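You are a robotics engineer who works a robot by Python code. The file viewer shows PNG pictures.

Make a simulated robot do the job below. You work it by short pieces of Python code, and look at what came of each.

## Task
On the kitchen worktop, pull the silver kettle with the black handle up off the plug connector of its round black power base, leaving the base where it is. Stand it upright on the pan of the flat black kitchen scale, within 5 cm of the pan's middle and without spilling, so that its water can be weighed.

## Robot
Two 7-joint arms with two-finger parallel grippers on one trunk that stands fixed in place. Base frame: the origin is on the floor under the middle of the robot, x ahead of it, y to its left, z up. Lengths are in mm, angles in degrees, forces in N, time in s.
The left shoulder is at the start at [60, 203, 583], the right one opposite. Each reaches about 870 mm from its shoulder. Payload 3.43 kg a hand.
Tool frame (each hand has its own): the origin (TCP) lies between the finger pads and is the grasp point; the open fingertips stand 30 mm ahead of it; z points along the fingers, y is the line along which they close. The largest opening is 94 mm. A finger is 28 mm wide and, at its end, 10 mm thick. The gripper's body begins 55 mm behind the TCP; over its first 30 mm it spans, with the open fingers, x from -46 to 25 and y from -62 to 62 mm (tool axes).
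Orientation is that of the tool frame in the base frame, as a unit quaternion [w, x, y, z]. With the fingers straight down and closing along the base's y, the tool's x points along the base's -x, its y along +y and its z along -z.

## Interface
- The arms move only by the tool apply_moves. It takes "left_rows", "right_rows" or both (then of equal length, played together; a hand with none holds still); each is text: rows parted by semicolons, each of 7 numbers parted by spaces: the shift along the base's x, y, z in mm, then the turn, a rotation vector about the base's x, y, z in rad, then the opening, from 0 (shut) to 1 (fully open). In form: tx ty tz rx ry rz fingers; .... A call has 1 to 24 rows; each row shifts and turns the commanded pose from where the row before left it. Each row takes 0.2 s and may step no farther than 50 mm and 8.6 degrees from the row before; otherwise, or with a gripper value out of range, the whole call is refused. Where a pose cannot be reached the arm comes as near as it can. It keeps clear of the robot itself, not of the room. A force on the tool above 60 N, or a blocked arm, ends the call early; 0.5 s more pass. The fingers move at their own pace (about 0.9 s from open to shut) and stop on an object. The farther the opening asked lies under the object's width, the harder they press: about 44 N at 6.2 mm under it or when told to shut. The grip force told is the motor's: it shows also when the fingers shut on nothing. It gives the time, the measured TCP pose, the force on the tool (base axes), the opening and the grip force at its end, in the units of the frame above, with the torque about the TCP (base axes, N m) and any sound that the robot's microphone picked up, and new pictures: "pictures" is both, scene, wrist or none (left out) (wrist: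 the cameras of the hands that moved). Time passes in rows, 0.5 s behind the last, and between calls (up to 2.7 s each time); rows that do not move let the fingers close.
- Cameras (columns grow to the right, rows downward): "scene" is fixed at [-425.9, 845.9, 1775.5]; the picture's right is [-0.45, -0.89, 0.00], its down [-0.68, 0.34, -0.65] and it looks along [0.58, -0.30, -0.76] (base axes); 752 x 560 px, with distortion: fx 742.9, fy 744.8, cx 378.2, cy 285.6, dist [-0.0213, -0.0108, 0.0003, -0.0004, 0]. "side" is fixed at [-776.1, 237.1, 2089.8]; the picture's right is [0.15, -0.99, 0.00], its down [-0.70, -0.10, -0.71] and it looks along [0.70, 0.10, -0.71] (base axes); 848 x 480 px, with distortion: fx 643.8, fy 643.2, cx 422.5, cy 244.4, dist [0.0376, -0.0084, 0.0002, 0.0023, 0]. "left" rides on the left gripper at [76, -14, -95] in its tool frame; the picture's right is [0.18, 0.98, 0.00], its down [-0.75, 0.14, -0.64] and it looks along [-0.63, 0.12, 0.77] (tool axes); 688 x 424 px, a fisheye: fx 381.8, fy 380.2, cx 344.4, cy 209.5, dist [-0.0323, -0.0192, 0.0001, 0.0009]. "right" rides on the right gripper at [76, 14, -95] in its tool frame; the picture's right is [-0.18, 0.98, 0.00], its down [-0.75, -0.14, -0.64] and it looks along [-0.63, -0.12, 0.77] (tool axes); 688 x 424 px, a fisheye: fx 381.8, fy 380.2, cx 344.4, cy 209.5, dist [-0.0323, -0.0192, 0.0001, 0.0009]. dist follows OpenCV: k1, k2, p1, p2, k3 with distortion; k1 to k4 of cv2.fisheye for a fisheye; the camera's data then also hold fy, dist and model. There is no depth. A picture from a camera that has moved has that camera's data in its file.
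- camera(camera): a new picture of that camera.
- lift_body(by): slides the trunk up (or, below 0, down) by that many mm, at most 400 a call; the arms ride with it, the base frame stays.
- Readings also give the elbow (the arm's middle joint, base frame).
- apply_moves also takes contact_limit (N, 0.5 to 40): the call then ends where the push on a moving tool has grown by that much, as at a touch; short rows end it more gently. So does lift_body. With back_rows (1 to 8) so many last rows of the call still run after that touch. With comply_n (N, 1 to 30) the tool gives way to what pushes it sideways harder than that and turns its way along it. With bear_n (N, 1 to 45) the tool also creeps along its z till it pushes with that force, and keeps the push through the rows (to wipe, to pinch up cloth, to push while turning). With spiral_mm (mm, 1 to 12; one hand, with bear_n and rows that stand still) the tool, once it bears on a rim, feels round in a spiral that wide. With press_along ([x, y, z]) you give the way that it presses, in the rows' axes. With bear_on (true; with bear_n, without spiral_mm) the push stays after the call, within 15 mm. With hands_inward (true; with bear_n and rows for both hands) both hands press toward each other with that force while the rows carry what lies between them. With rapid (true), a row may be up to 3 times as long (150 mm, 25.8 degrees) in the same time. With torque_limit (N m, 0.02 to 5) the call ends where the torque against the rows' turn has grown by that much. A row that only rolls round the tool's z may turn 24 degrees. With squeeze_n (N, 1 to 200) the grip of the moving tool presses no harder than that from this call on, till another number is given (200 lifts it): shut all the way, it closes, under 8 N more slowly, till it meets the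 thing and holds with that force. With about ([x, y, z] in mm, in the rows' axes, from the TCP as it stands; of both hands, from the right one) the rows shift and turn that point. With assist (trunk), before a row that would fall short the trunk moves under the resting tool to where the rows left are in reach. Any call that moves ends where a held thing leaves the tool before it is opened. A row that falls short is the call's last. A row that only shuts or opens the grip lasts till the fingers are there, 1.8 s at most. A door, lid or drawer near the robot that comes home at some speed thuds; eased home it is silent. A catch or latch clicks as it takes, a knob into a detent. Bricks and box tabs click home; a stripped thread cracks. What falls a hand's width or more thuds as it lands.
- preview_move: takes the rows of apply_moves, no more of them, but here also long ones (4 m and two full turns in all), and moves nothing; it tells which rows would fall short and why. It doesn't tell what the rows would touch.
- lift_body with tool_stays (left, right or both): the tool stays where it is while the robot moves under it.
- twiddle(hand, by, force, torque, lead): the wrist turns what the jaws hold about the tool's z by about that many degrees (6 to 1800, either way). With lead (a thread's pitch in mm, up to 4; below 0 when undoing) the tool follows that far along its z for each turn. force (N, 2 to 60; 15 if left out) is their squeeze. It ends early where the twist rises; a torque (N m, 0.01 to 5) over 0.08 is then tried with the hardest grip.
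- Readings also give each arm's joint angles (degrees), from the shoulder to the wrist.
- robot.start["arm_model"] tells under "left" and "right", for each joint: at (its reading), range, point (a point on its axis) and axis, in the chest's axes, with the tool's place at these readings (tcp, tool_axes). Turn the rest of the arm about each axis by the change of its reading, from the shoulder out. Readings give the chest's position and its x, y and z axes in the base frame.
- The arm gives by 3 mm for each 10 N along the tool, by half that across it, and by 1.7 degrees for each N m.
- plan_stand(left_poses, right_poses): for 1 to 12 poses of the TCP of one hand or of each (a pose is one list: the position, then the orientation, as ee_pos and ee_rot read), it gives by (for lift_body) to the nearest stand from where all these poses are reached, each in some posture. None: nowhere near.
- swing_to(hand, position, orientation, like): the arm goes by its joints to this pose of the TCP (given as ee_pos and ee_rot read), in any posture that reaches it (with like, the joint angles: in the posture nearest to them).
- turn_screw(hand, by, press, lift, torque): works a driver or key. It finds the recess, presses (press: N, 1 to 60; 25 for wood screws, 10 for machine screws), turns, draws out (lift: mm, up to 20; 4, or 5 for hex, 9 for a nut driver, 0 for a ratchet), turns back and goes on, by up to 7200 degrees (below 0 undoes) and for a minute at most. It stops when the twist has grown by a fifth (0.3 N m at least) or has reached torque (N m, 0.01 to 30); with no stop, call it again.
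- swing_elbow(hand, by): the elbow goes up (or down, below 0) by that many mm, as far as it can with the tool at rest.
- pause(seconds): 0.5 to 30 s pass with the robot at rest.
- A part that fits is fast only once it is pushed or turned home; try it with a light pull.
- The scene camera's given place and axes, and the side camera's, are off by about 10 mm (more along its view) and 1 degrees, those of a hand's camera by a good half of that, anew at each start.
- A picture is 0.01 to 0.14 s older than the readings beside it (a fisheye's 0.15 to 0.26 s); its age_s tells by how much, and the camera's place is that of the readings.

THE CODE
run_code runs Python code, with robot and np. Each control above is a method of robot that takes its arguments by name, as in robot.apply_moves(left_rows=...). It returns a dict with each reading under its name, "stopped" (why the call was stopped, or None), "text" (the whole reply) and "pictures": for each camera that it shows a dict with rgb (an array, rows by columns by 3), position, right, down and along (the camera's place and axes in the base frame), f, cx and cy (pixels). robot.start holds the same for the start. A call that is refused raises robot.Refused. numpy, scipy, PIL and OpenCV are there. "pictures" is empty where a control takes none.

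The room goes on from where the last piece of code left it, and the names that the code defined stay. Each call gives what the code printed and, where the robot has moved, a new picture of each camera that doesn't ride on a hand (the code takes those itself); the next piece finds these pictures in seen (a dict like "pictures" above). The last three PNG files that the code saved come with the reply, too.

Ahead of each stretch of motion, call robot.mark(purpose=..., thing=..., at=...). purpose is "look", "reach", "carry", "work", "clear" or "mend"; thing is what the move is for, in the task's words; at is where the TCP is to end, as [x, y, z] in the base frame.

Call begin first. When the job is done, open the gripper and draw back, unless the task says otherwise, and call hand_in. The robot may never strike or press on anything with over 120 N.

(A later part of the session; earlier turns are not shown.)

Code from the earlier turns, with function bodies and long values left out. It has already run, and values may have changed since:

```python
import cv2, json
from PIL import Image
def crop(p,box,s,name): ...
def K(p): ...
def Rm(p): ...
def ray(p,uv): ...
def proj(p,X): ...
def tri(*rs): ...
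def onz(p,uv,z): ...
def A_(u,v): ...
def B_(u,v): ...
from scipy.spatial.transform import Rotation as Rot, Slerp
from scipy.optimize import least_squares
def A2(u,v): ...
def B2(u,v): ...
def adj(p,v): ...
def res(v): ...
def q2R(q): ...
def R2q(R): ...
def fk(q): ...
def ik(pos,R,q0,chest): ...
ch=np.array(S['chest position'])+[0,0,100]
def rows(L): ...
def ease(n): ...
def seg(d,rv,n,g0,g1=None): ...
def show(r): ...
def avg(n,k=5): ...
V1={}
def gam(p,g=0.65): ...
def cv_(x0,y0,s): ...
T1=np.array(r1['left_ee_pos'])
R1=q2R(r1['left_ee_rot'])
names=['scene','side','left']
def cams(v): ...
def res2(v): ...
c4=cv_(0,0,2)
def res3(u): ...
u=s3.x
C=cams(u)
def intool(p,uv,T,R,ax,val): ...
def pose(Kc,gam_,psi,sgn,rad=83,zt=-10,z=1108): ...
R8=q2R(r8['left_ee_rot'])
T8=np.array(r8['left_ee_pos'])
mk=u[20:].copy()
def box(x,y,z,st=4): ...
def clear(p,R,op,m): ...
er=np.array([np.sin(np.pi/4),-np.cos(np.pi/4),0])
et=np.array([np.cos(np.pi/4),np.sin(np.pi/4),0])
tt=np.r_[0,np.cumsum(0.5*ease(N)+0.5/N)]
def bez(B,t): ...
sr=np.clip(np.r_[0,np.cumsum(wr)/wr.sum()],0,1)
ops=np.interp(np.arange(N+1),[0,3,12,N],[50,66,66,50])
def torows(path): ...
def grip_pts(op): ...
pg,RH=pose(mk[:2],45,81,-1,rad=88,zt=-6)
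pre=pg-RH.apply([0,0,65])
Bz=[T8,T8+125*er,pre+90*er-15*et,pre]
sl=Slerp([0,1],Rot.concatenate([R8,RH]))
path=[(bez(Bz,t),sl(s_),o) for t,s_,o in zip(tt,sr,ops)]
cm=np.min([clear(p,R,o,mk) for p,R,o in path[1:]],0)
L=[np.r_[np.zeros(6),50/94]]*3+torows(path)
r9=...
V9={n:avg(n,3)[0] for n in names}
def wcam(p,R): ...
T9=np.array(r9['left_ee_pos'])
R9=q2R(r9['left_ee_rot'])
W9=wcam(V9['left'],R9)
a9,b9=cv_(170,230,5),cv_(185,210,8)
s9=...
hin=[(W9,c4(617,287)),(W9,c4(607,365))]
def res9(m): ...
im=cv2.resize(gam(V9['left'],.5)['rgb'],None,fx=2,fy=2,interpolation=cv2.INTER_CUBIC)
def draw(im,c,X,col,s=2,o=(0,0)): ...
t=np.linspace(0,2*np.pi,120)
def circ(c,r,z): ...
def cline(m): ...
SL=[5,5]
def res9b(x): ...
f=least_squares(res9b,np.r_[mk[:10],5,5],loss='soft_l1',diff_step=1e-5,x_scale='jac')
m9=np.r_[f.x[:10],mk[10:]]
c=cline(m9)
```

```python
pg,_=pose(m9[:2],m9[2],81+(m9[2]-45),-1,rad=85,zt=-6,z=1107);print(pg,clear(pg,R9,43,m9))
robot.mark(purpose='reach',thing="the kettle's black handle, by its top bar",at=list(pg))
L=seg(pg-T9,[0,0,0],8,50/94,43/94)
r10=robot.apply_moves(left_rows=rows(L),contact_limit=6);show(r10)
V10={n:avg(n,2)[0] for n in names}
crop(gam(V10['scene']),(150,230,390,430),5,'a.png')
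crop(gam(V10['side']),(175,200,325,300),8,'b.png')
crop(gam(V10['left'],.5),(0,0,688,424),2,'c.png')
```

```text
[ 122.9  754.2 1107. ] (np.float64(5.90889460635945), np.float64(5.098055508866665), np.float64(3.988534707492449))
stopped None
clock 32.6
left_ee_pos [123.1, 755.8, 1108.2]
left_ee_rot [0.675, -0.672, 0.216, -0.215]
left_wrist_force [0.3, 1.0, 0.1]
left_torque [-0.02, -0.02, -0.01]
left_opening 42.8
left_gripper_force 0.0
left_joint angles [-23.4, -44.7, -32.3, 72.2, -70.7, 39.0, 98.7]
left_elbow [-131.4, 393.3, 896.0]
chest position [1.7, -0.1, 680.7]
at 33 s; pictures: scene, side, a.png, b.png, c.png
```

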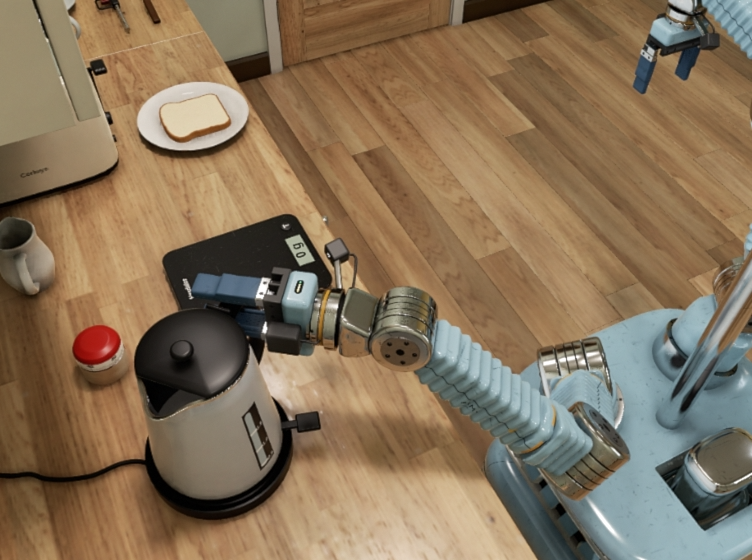

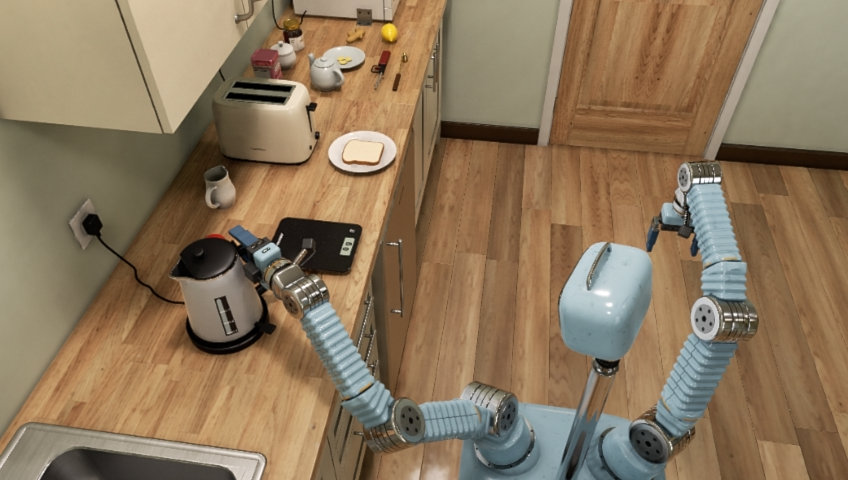

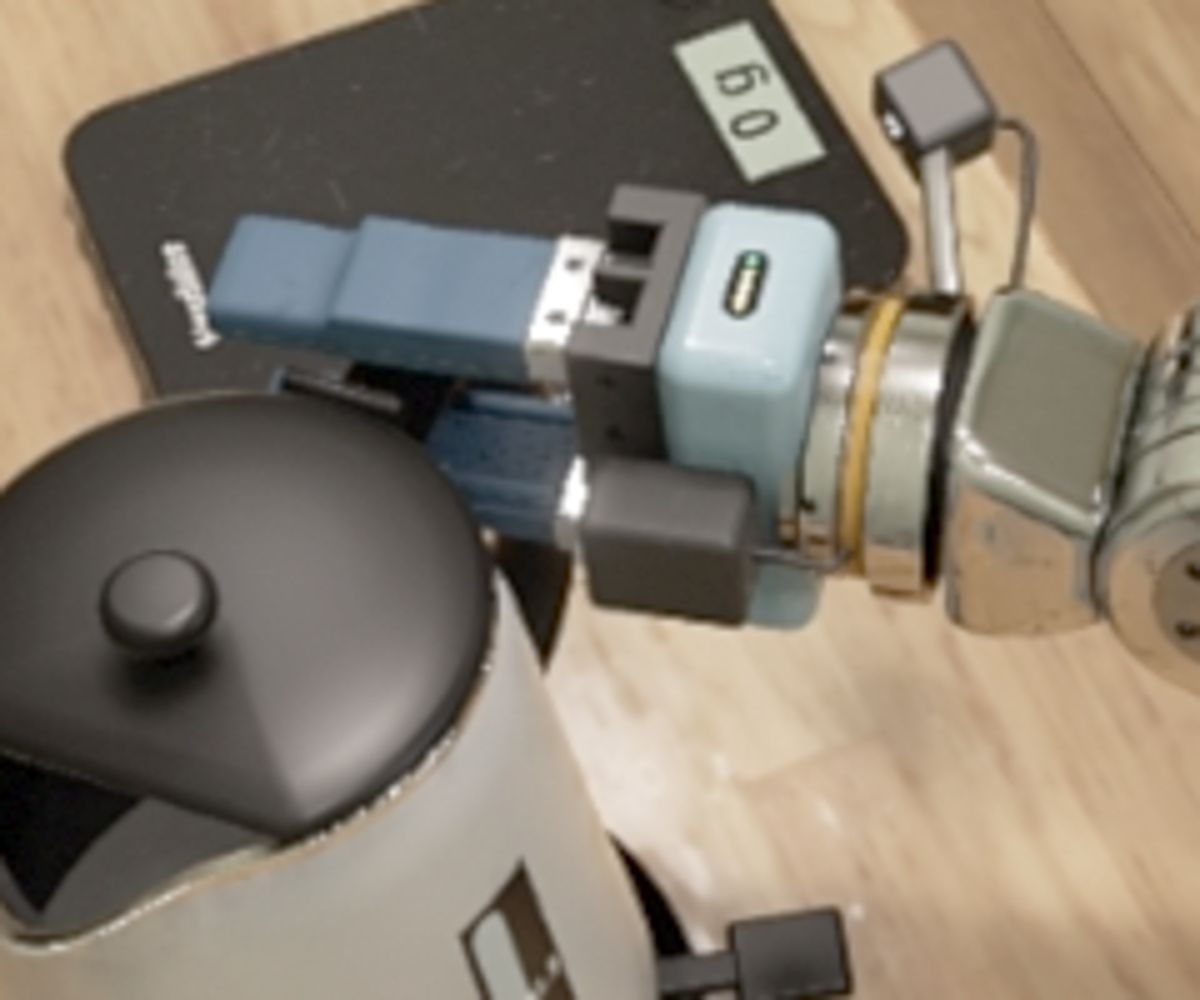

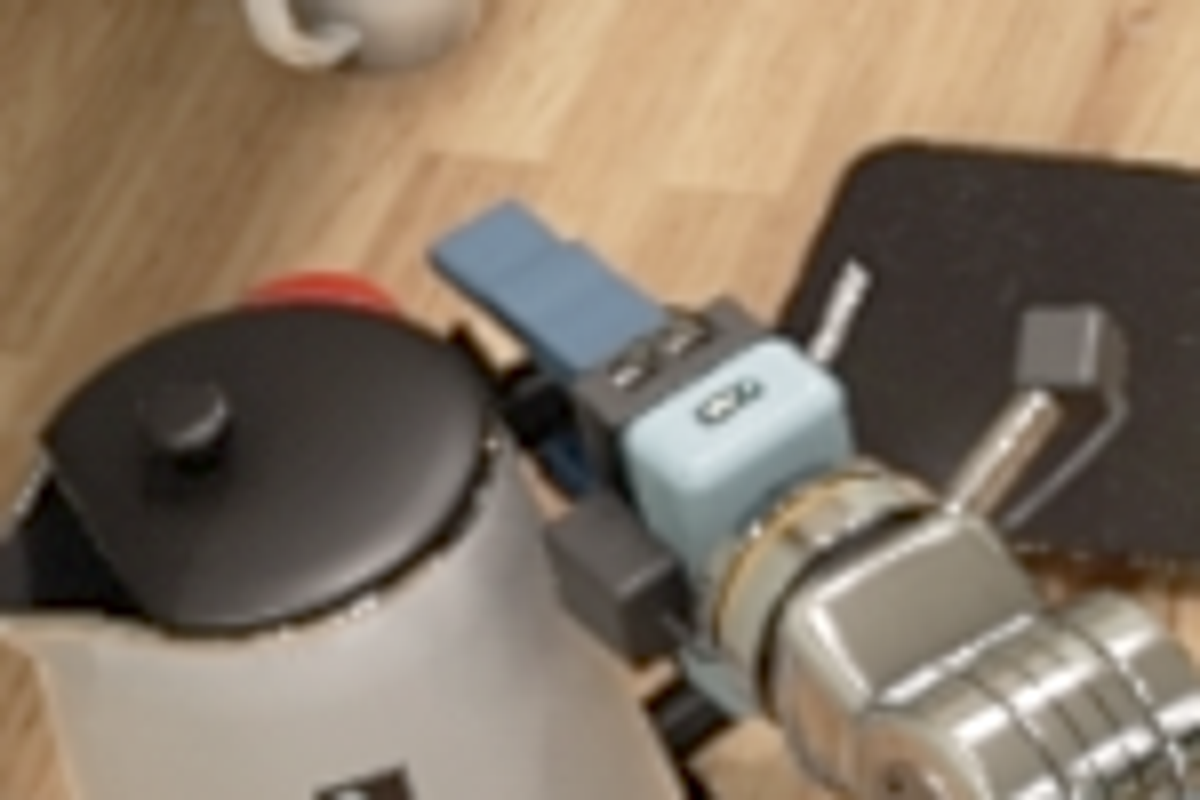

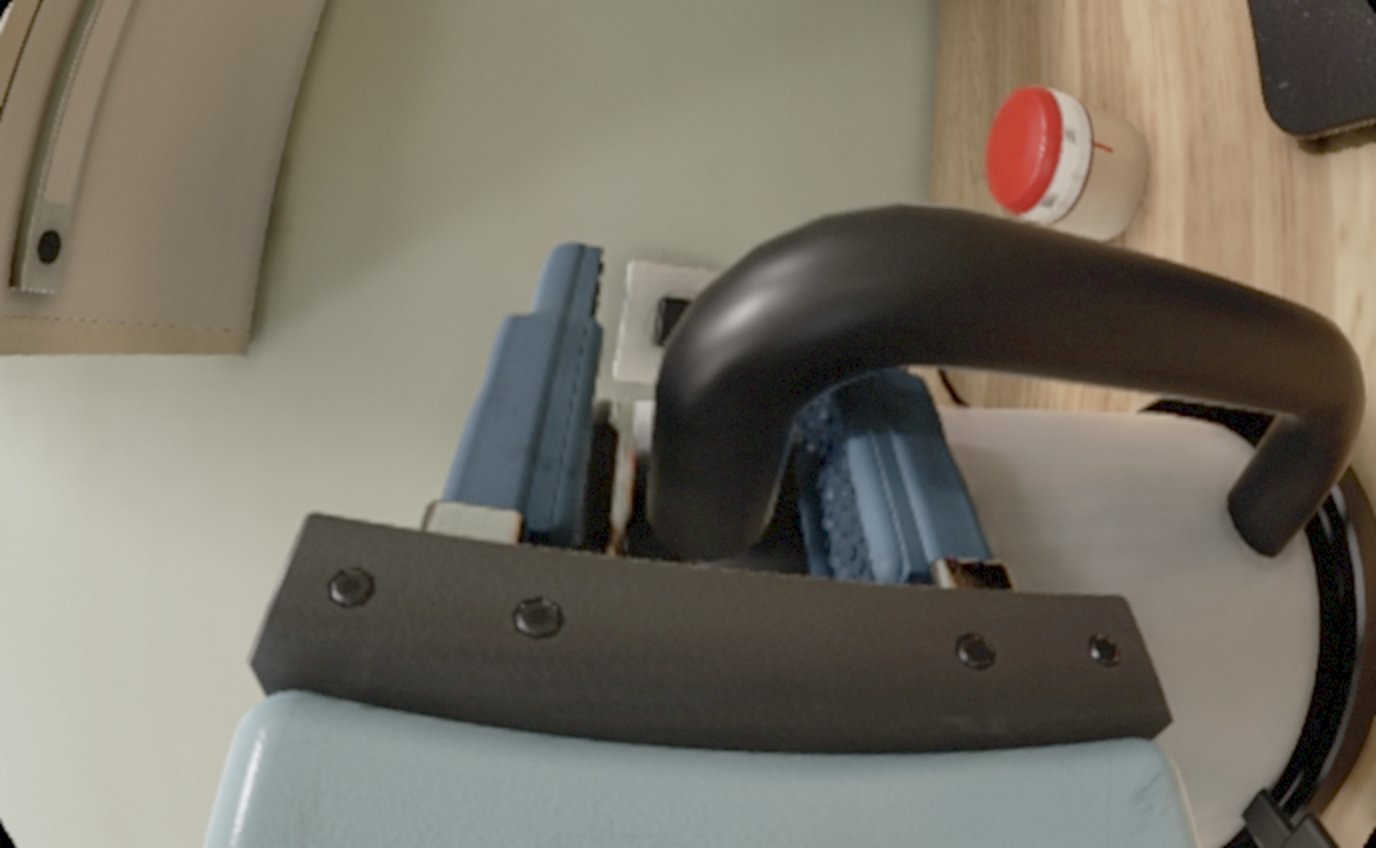

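```python
r11=robot.apply_moves(left_rows='0.3 -0.5 -0.8 0 0 0 0.36;0 0 0 0 0 0 0.29;0 0 0 0 0 0 0;0 0 0 0 0 0 0;0 0 0 0 0 0 0');show(r11)
V11={n:avg(n,2)[0] for n in names}
crop(gam(V11['scene']),(100,240,420,540),3,'a.png')
crop(gam(V11['side']),(175,200,325,300),8,'b.png')
crop(gam(V11['left'],.5),(0,0,688,424),2,'c.png')
```

```text
stopped None
clock 34.0
left_ee_pos [124.0, 755.1, 1105.3]
left_ee_rot [-0.67, 0.677, -0.209, 0.222]
left_wrist_force [0.4, 0.6, -4.5]
left_torque [-0.48, -0.43, -0.01]
left_opening 29.0
left_gripper_force 41.4
left_joint angles [-22.9, -44.6, -32.4, 72.6, -70.5, 38.8, 100.4]
left_elbow [-134.0, 389.5, 899.0]
chest position [1.1, 2.0, 680.7]
at 34 s; pictures: scene, side, a.png, b.png, c.png
```

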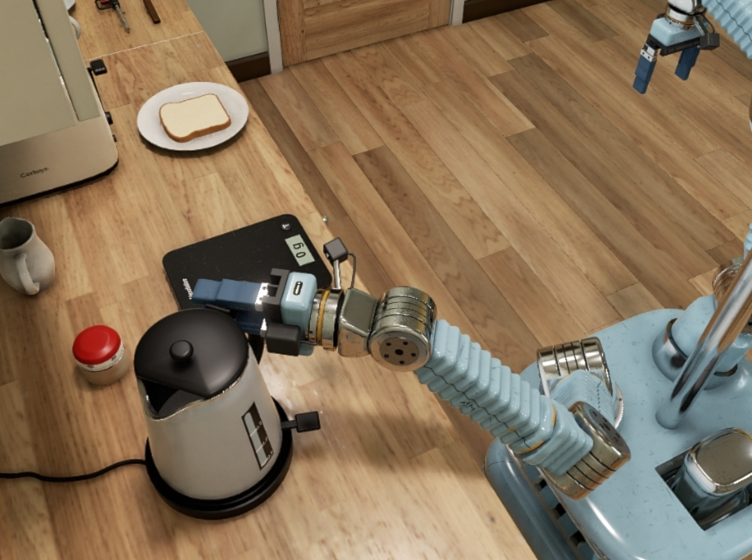

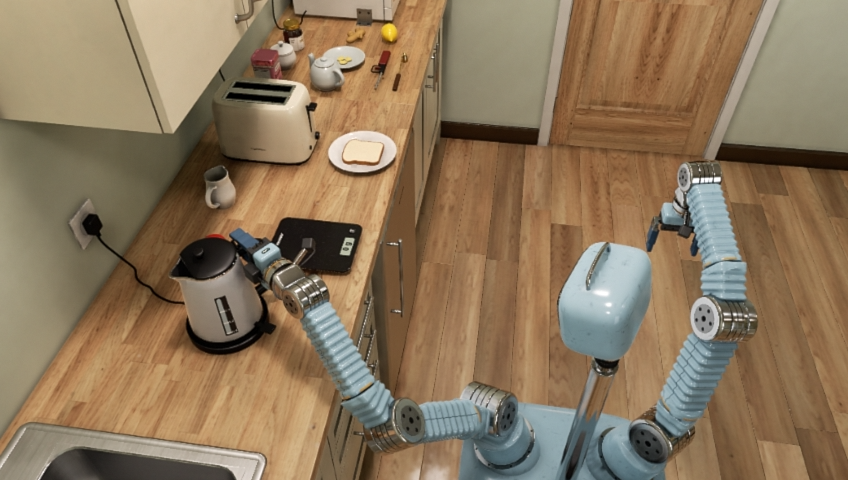

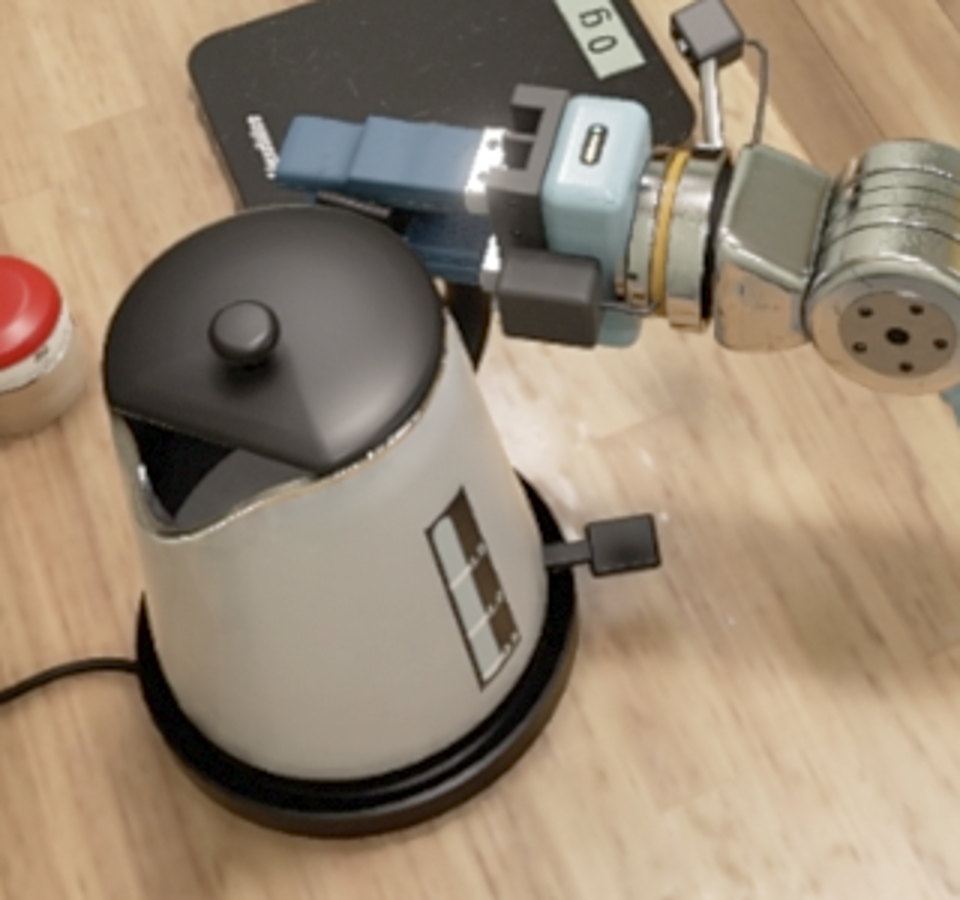

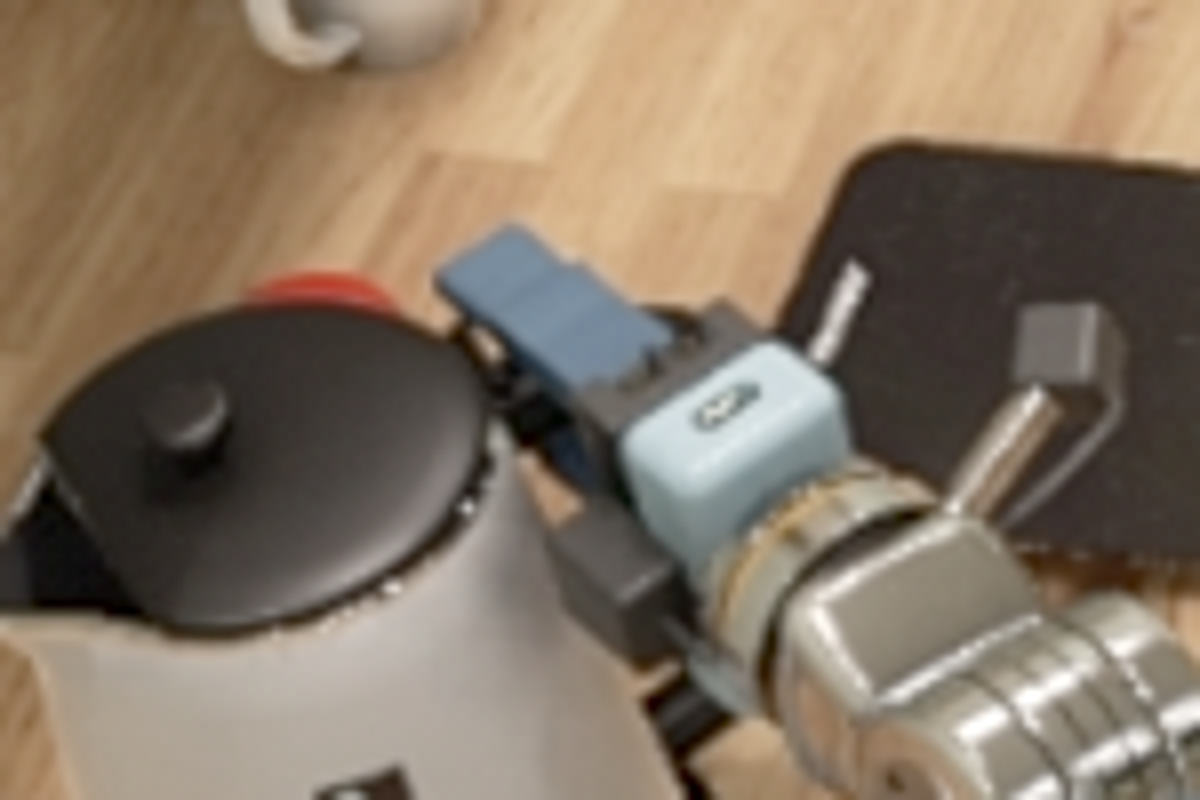

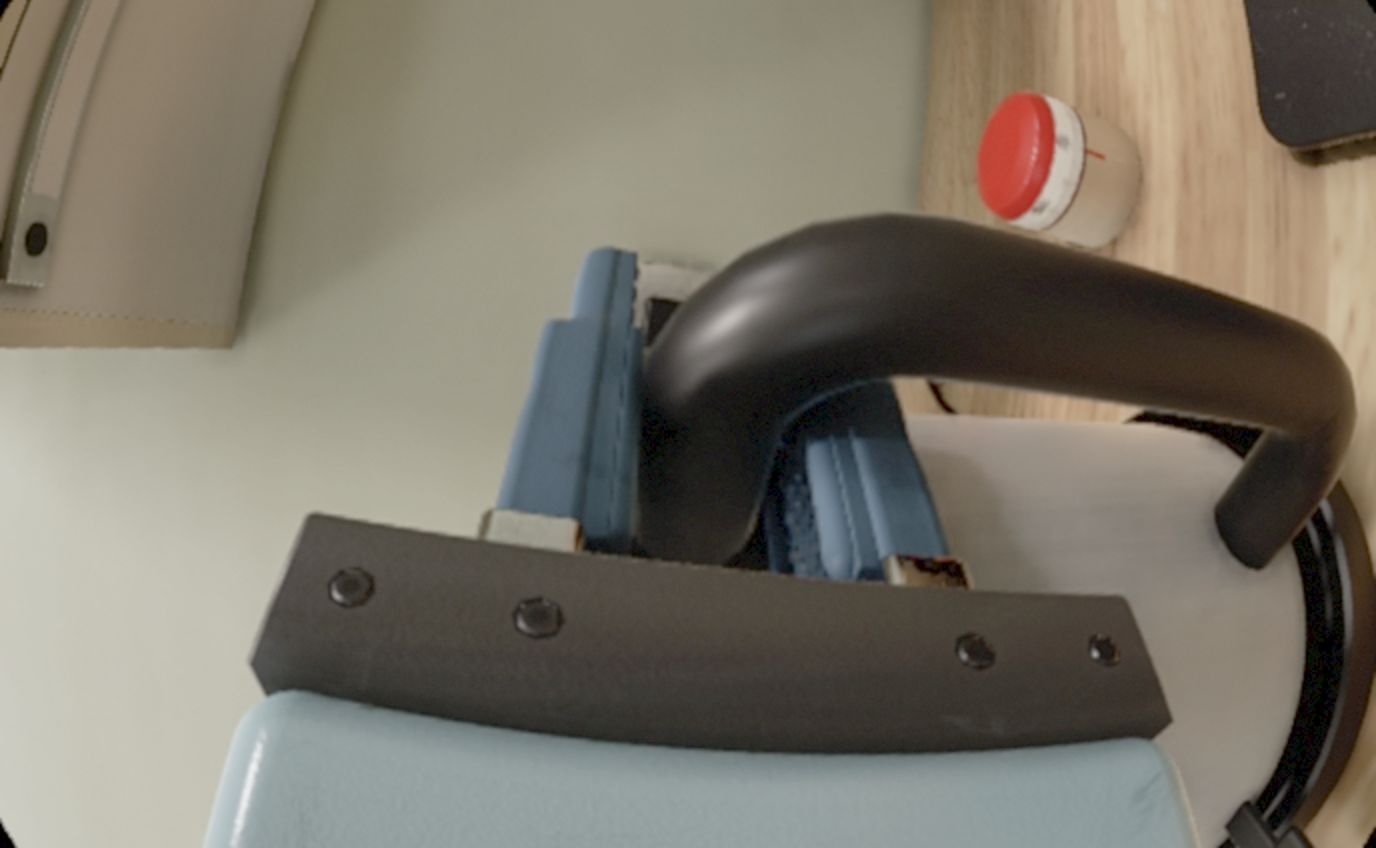

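```python
robot.mark(purpose='work',thing="the silver kettle, up off the plug connector of its power base",at=[124,755,1150])
L=seg([0,0,18],et*np.radians(2.0),6,0)
r12=robot.apply_moves(left_rows=rows(L));show(r12)
V12={n:robot.camera(camera=n)['pictures'][n] for n in names}
crop(gam(V12['scene']),(100,240,420,540),3,'a.png')
crop(gam(V12['side']),(150,200,380,380),5,'b.png')
crop(gam(V12['left'],.5),(0,0,688,424),2,'c.png')
```

```text
stopped None
clock 36.0
left_ee_pos [122.8, 755.0, 1123.8]
left_ee_rot [0.678, -0.668, 0.228, -0.208]
left_wrist_force [-0.3, -0.7, -14.8]
left_torque [-0.68, -0.78, 0.01]
left_opening 29.0
left_gripper_force 41.3
left_joint angles [-26.1, -43.4, -30.8, 67.9, -70.8, 42.2, 94.8]
left_elbow [-122.6, 400.8, 897.9]
chest position [-0.5, 1.1, 682.1]
at 36 s; pictures: scene, side, a.png, b.png, c.png
```

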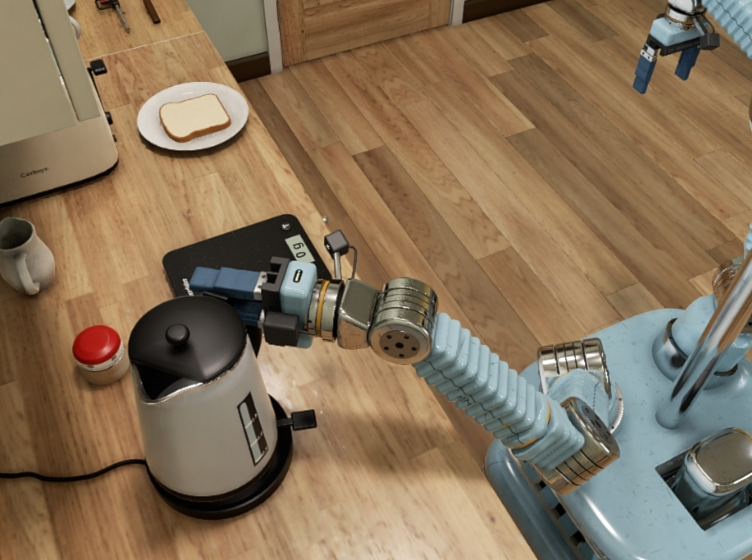

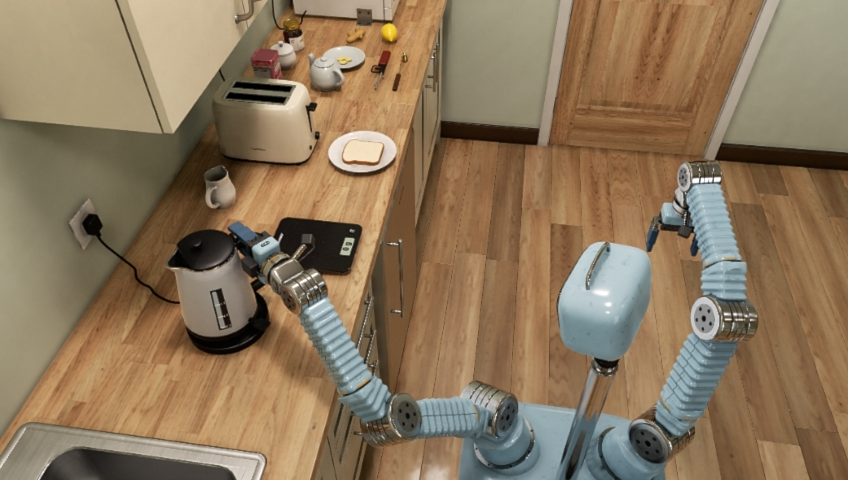

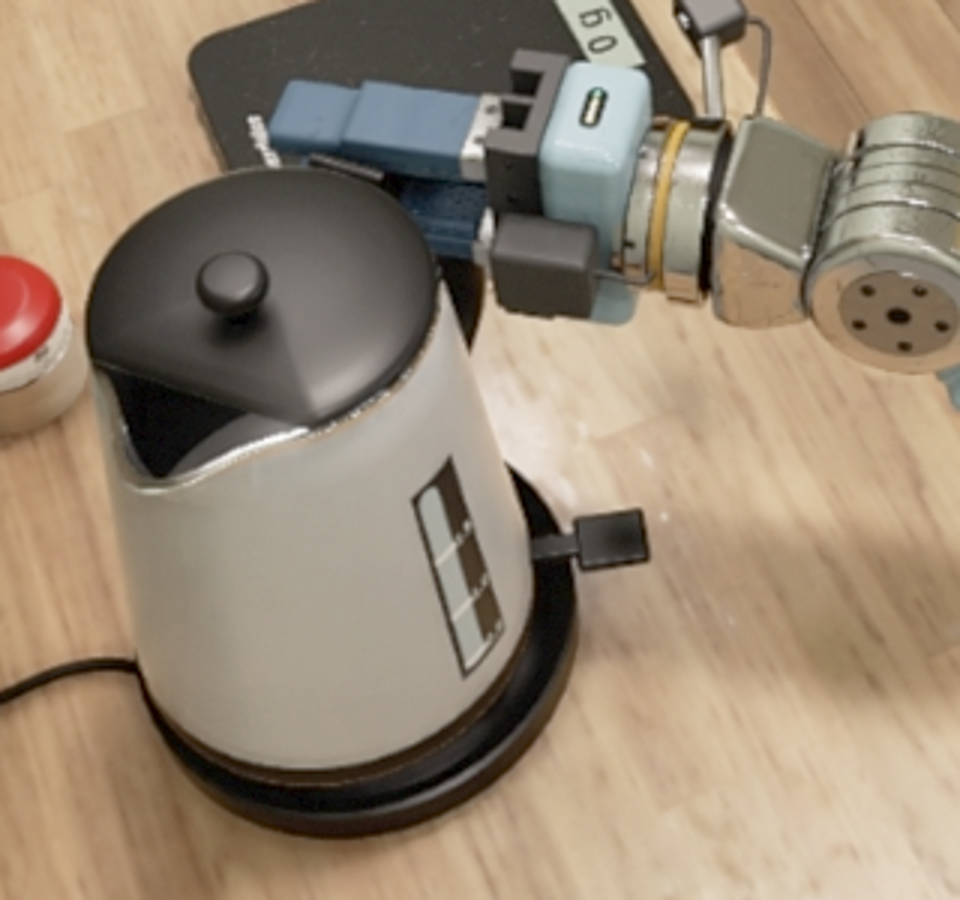

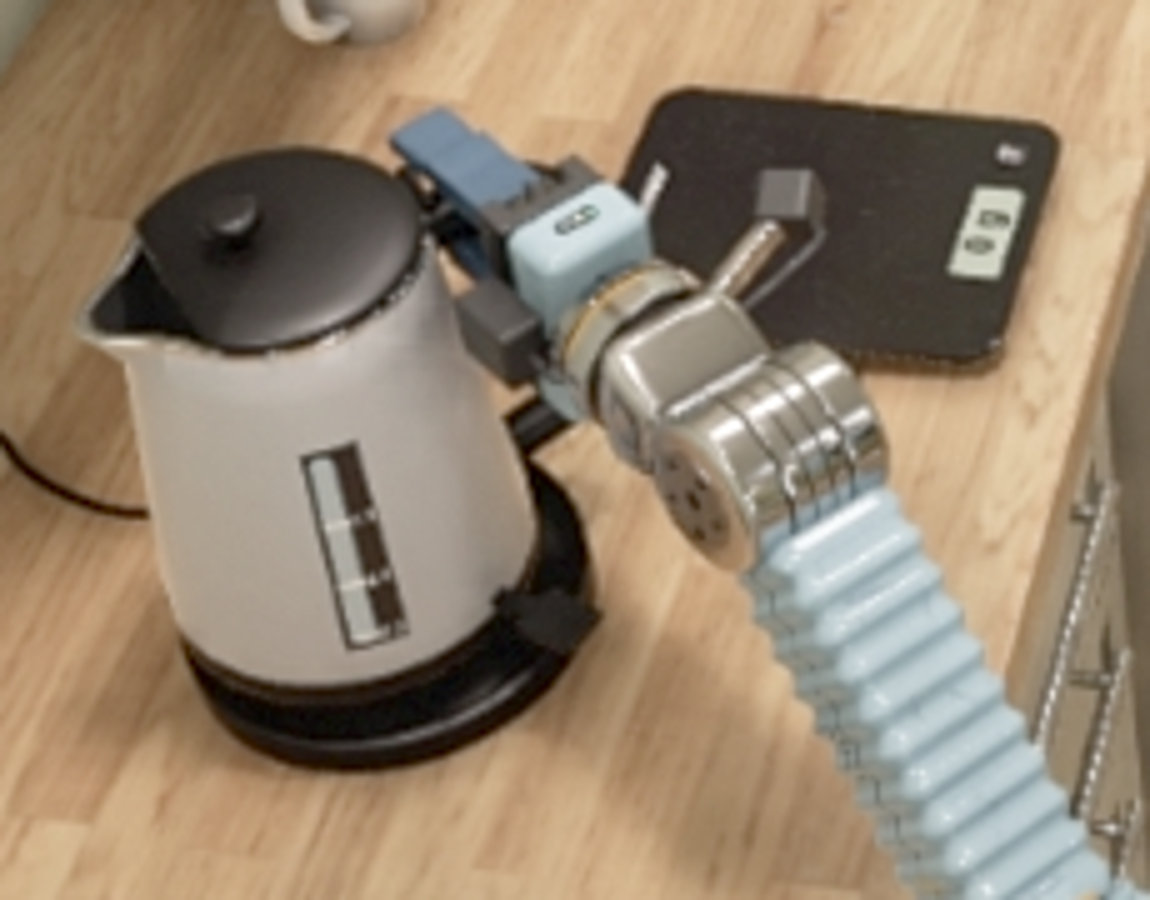

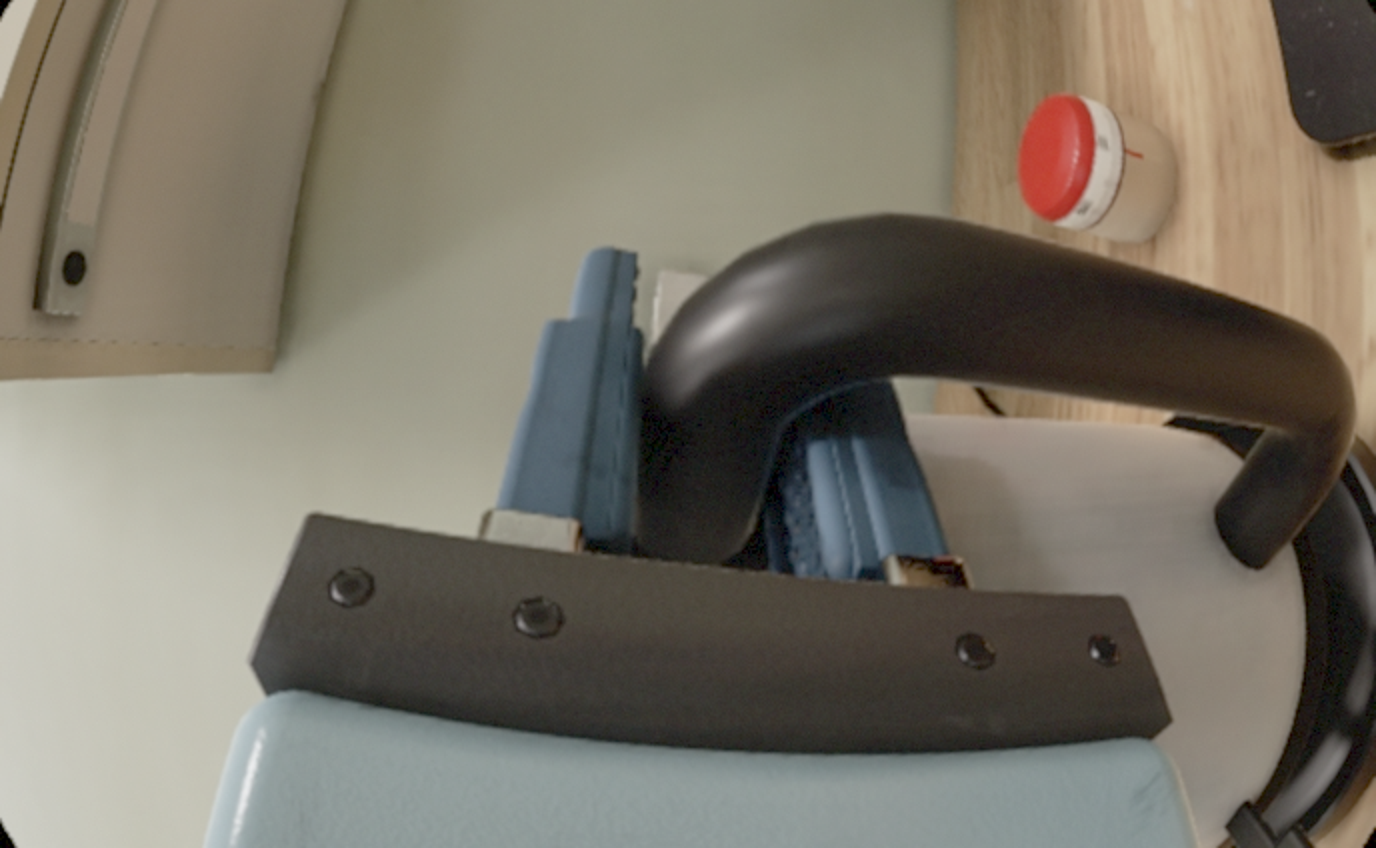

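```python
T11=np.array(r11['left_ee_pos']);R11=q2R(r11['left_ee_rot']);T12=np.array(r12['left_ee_pos']);R12=q2R(r12['left_ee_rot'])
print('tilt',np.degrees((R12*R11.inv()).as_rotvec()))
kb=R11.inv().apply(np.r_[m9[:2],927]-T11)
def carry(yaw):
    Rp=Rot.from_euler('z',yaw,degrees=True)*R11;Tp=np.array([320,688,927])-Rp.apply(kb)
    n=24;k=np.arange(n+1);sm=lambda a,b:(lambda x:x**3*(10-15*x+6*x*x))(np.clip((k-a)/(b-a),0,1))
    sh=sm(3,n);z=T12[2]+(1157-T12[2])*sm(0,7)+(Tp[2]+22-1157)*sm(16,n)
    lev=(R11*R12.inv()).as_rotvec()*0.85
    return [(np.r_[T12[:2]+(Tp-T12)[:2]*a,b],Rot.from_euler('z',yaw*a,degrees=True)*Rot.from_rotvec(lev*c)*R12,0) for a,b,c in zip(sh,z,sm(1,12))],Tp,Rp
for yaw in (0,-8):
    path,Tp,Rp=carry(yaw);q=np.array(r12['left_joint angles']);print(yaw,Tp)
    for i,(p,R,o) in enumerate(path+[(Tp-Rp.apply([0,0,a]),Rp,0) for a in (0,40,80,120)]):
        q,e=ik(p,R,q,ch)
        if i%4==0: print(p,q,round(e,1),fk(q)[2][3]+ch)
    print(robot.preview_move(left_rows=rows(torows(path)))['text'])
```

```text
tilt [ 2.1  2.1 -0.4]
0 [ 384.6  633.5 1105.3]
[ 122.8  755.  1123.8] [-26.4 -43.7 -31.4  68.1 -70.8  42.   94.7] 0.0 [-122.7  400.2  898.4]
[ 123.1  754.9 1144.8] [-28.5 -40.8 -30.8  61.9 -69.3  45.   92. ] 0.0 [-106.3  403.5  908.5]
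[ 146.7  743.9 1157. ] [-27.7 -37.4 -31.   61.4 -69.5  44.8  96.8] 0.0 [-93.  398.  922.4]
[ 219.1  710.3 1157. ] [-22.2 -31.7 -30.4  69.1 -73.8  40.3 112.4] 0.0 [-74.5 378.5 947.6]
[ 310.   668.1 1157. ] [-17.5 -22.4 -27.7  72.7 -80.1  38.5 129.1] 0.0 [-30.4 358.7 977.4]
[ 371.3  639.7 1142.2] [-15.1 -16.5 -25.4  75.8 -87.1  38.5 142. ] 0.0 [  0.9 348.5 990.5]
[ 384.6  633.5 1127.3] [-14.  -16.1 -24.9  79.1 -91.1  38.1 147.8] 0.0 [  3.1 346.7 991.8]
[ 314.9  535.8 1105.8] [-10.4 -32.1  -5.9 101.7 -98.7  54.3 155.3] 0.0 [-87.7 337.5 964.2]
every row is in reach
-8 [ 376.4  625.  1105.3]
[ 122.8  755.  1123.8] [-26.4 -43.7 -31.4  68.1 -70.8  42.   94.7] 0.0 [-122.7  400.2  898.4]
[ 123.1  754.9 1144.8] [-28.5 -40.8 -30.8  61.9 -69.3  45.   92. ] 0.0 [-106.3  403.5  908.5]
[ 146.   743.1 1157. ] [-28.3 -37.8 -30.7  61.1 -69.   45.3  95.8] 0.0 [-93.7 399.6 920.7]
[ 216.1  707.2 1157. ] [-24.7 -33.5 -29.8  68.7 -71.5  41.3 108. ] 0.0 [-79.9 385.6 939.8]
[ 304.1  662.1 1157. ] [-22.  -26.  -28.4  73.1 -74.8  37.9 120.7] 0.0 [-45.5 370.5 965.5]
[ 363.5  631.6 1142.2] [-19.6 -21.2 -27.2  77.3 -79.6  34.9 131.8] 0.0 [-21.9 360.  979.2]
[ 376.4  625.  1127.3] [-17.9 -20.9 -26.7  80.8 -83.3  33.1 137.4] 0.0 [-21.6 357.1 980.9]
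[ 293.8  538.  1105.8] [-10.5 -38.   -7.7 102.3 -90.2  45.4 145.3] 0.0 [-117.9  338.2  945.6]
every row is in reach
at 36 s; pictures: scene, side
```

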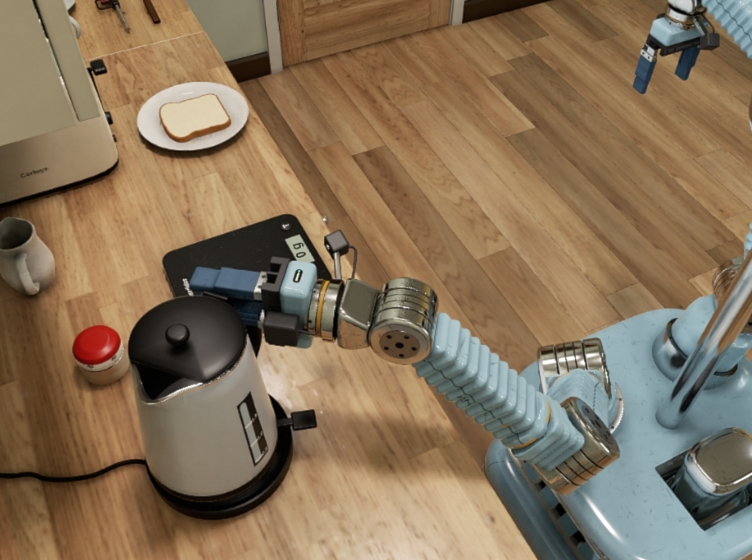

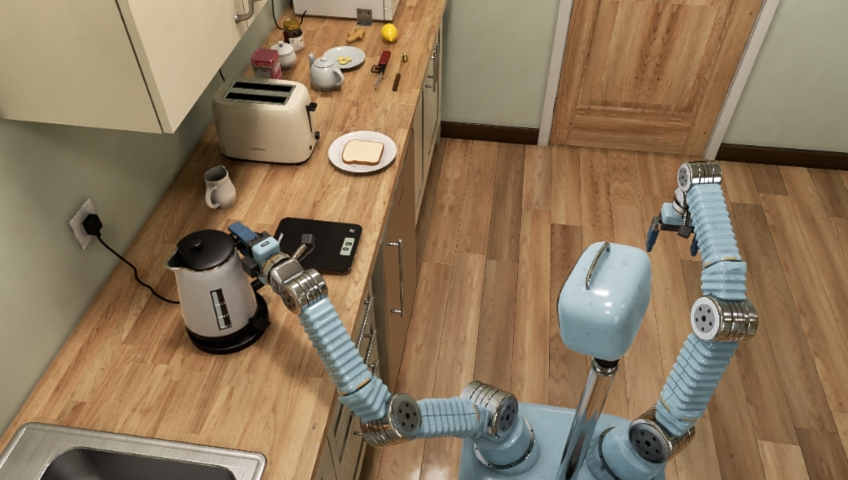

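```python
path,Tp,Rp=carry(-8)
robot.mark(purpose='carry',thing="the silver kettle, to the pan of the kitchen scale",at=list(Tp+[0,0,3]))
r13=robot.apply_moves(left_rows=rows(torows(path)));show(r13)
T13=np.array(r13['left_ee_pos']);R13=q2R(r13['left_ee_rot']);print('bottom',T13+R13.apply(kb),'tilt',np.degrees((R13*Rp.inv()).as_rotvec()))
print([l for l in r13['text'].split('\n') if 'sound' in l.lower() or 'heard' in l.lower()])
V13={n:robot.camera(camera=n)['pictures'][n] for n in names}
crop(gam(V13['scene']),(110,60,430,360),3,'a.png')
crop(gam(V13['side']),(230,120,430,290),5,'b.png')
crop(gam(V13['left'],.5),(0,0,688,424),2,'c.png')
```

```text
stopped None
clock 41.9
left_ee_pos [376.7, 623.7, 1127.5]
left_ee_rot [-0.655, 0.66, -0.259, 0.261]
left_wrist_force [0.2, -0.1, -13.8]
left_torque [-0.71, -0.64, 0.0]
left_opening 29.0
left_gripper_force 42.2
left_joint angles [-15.5, -20.5, -24.6, 80.7, -82.7, 33.4, 137.3]
left_elbow [-25.7, 349.7, 985.3]
chest position [1.5, 0.9, 683.5]
bottom [317.8 688.  950.5] tilt [0.5 0.7 0.3]
[]
at 42 s; pictures: scene, side, a.png, b.png, c.png
```

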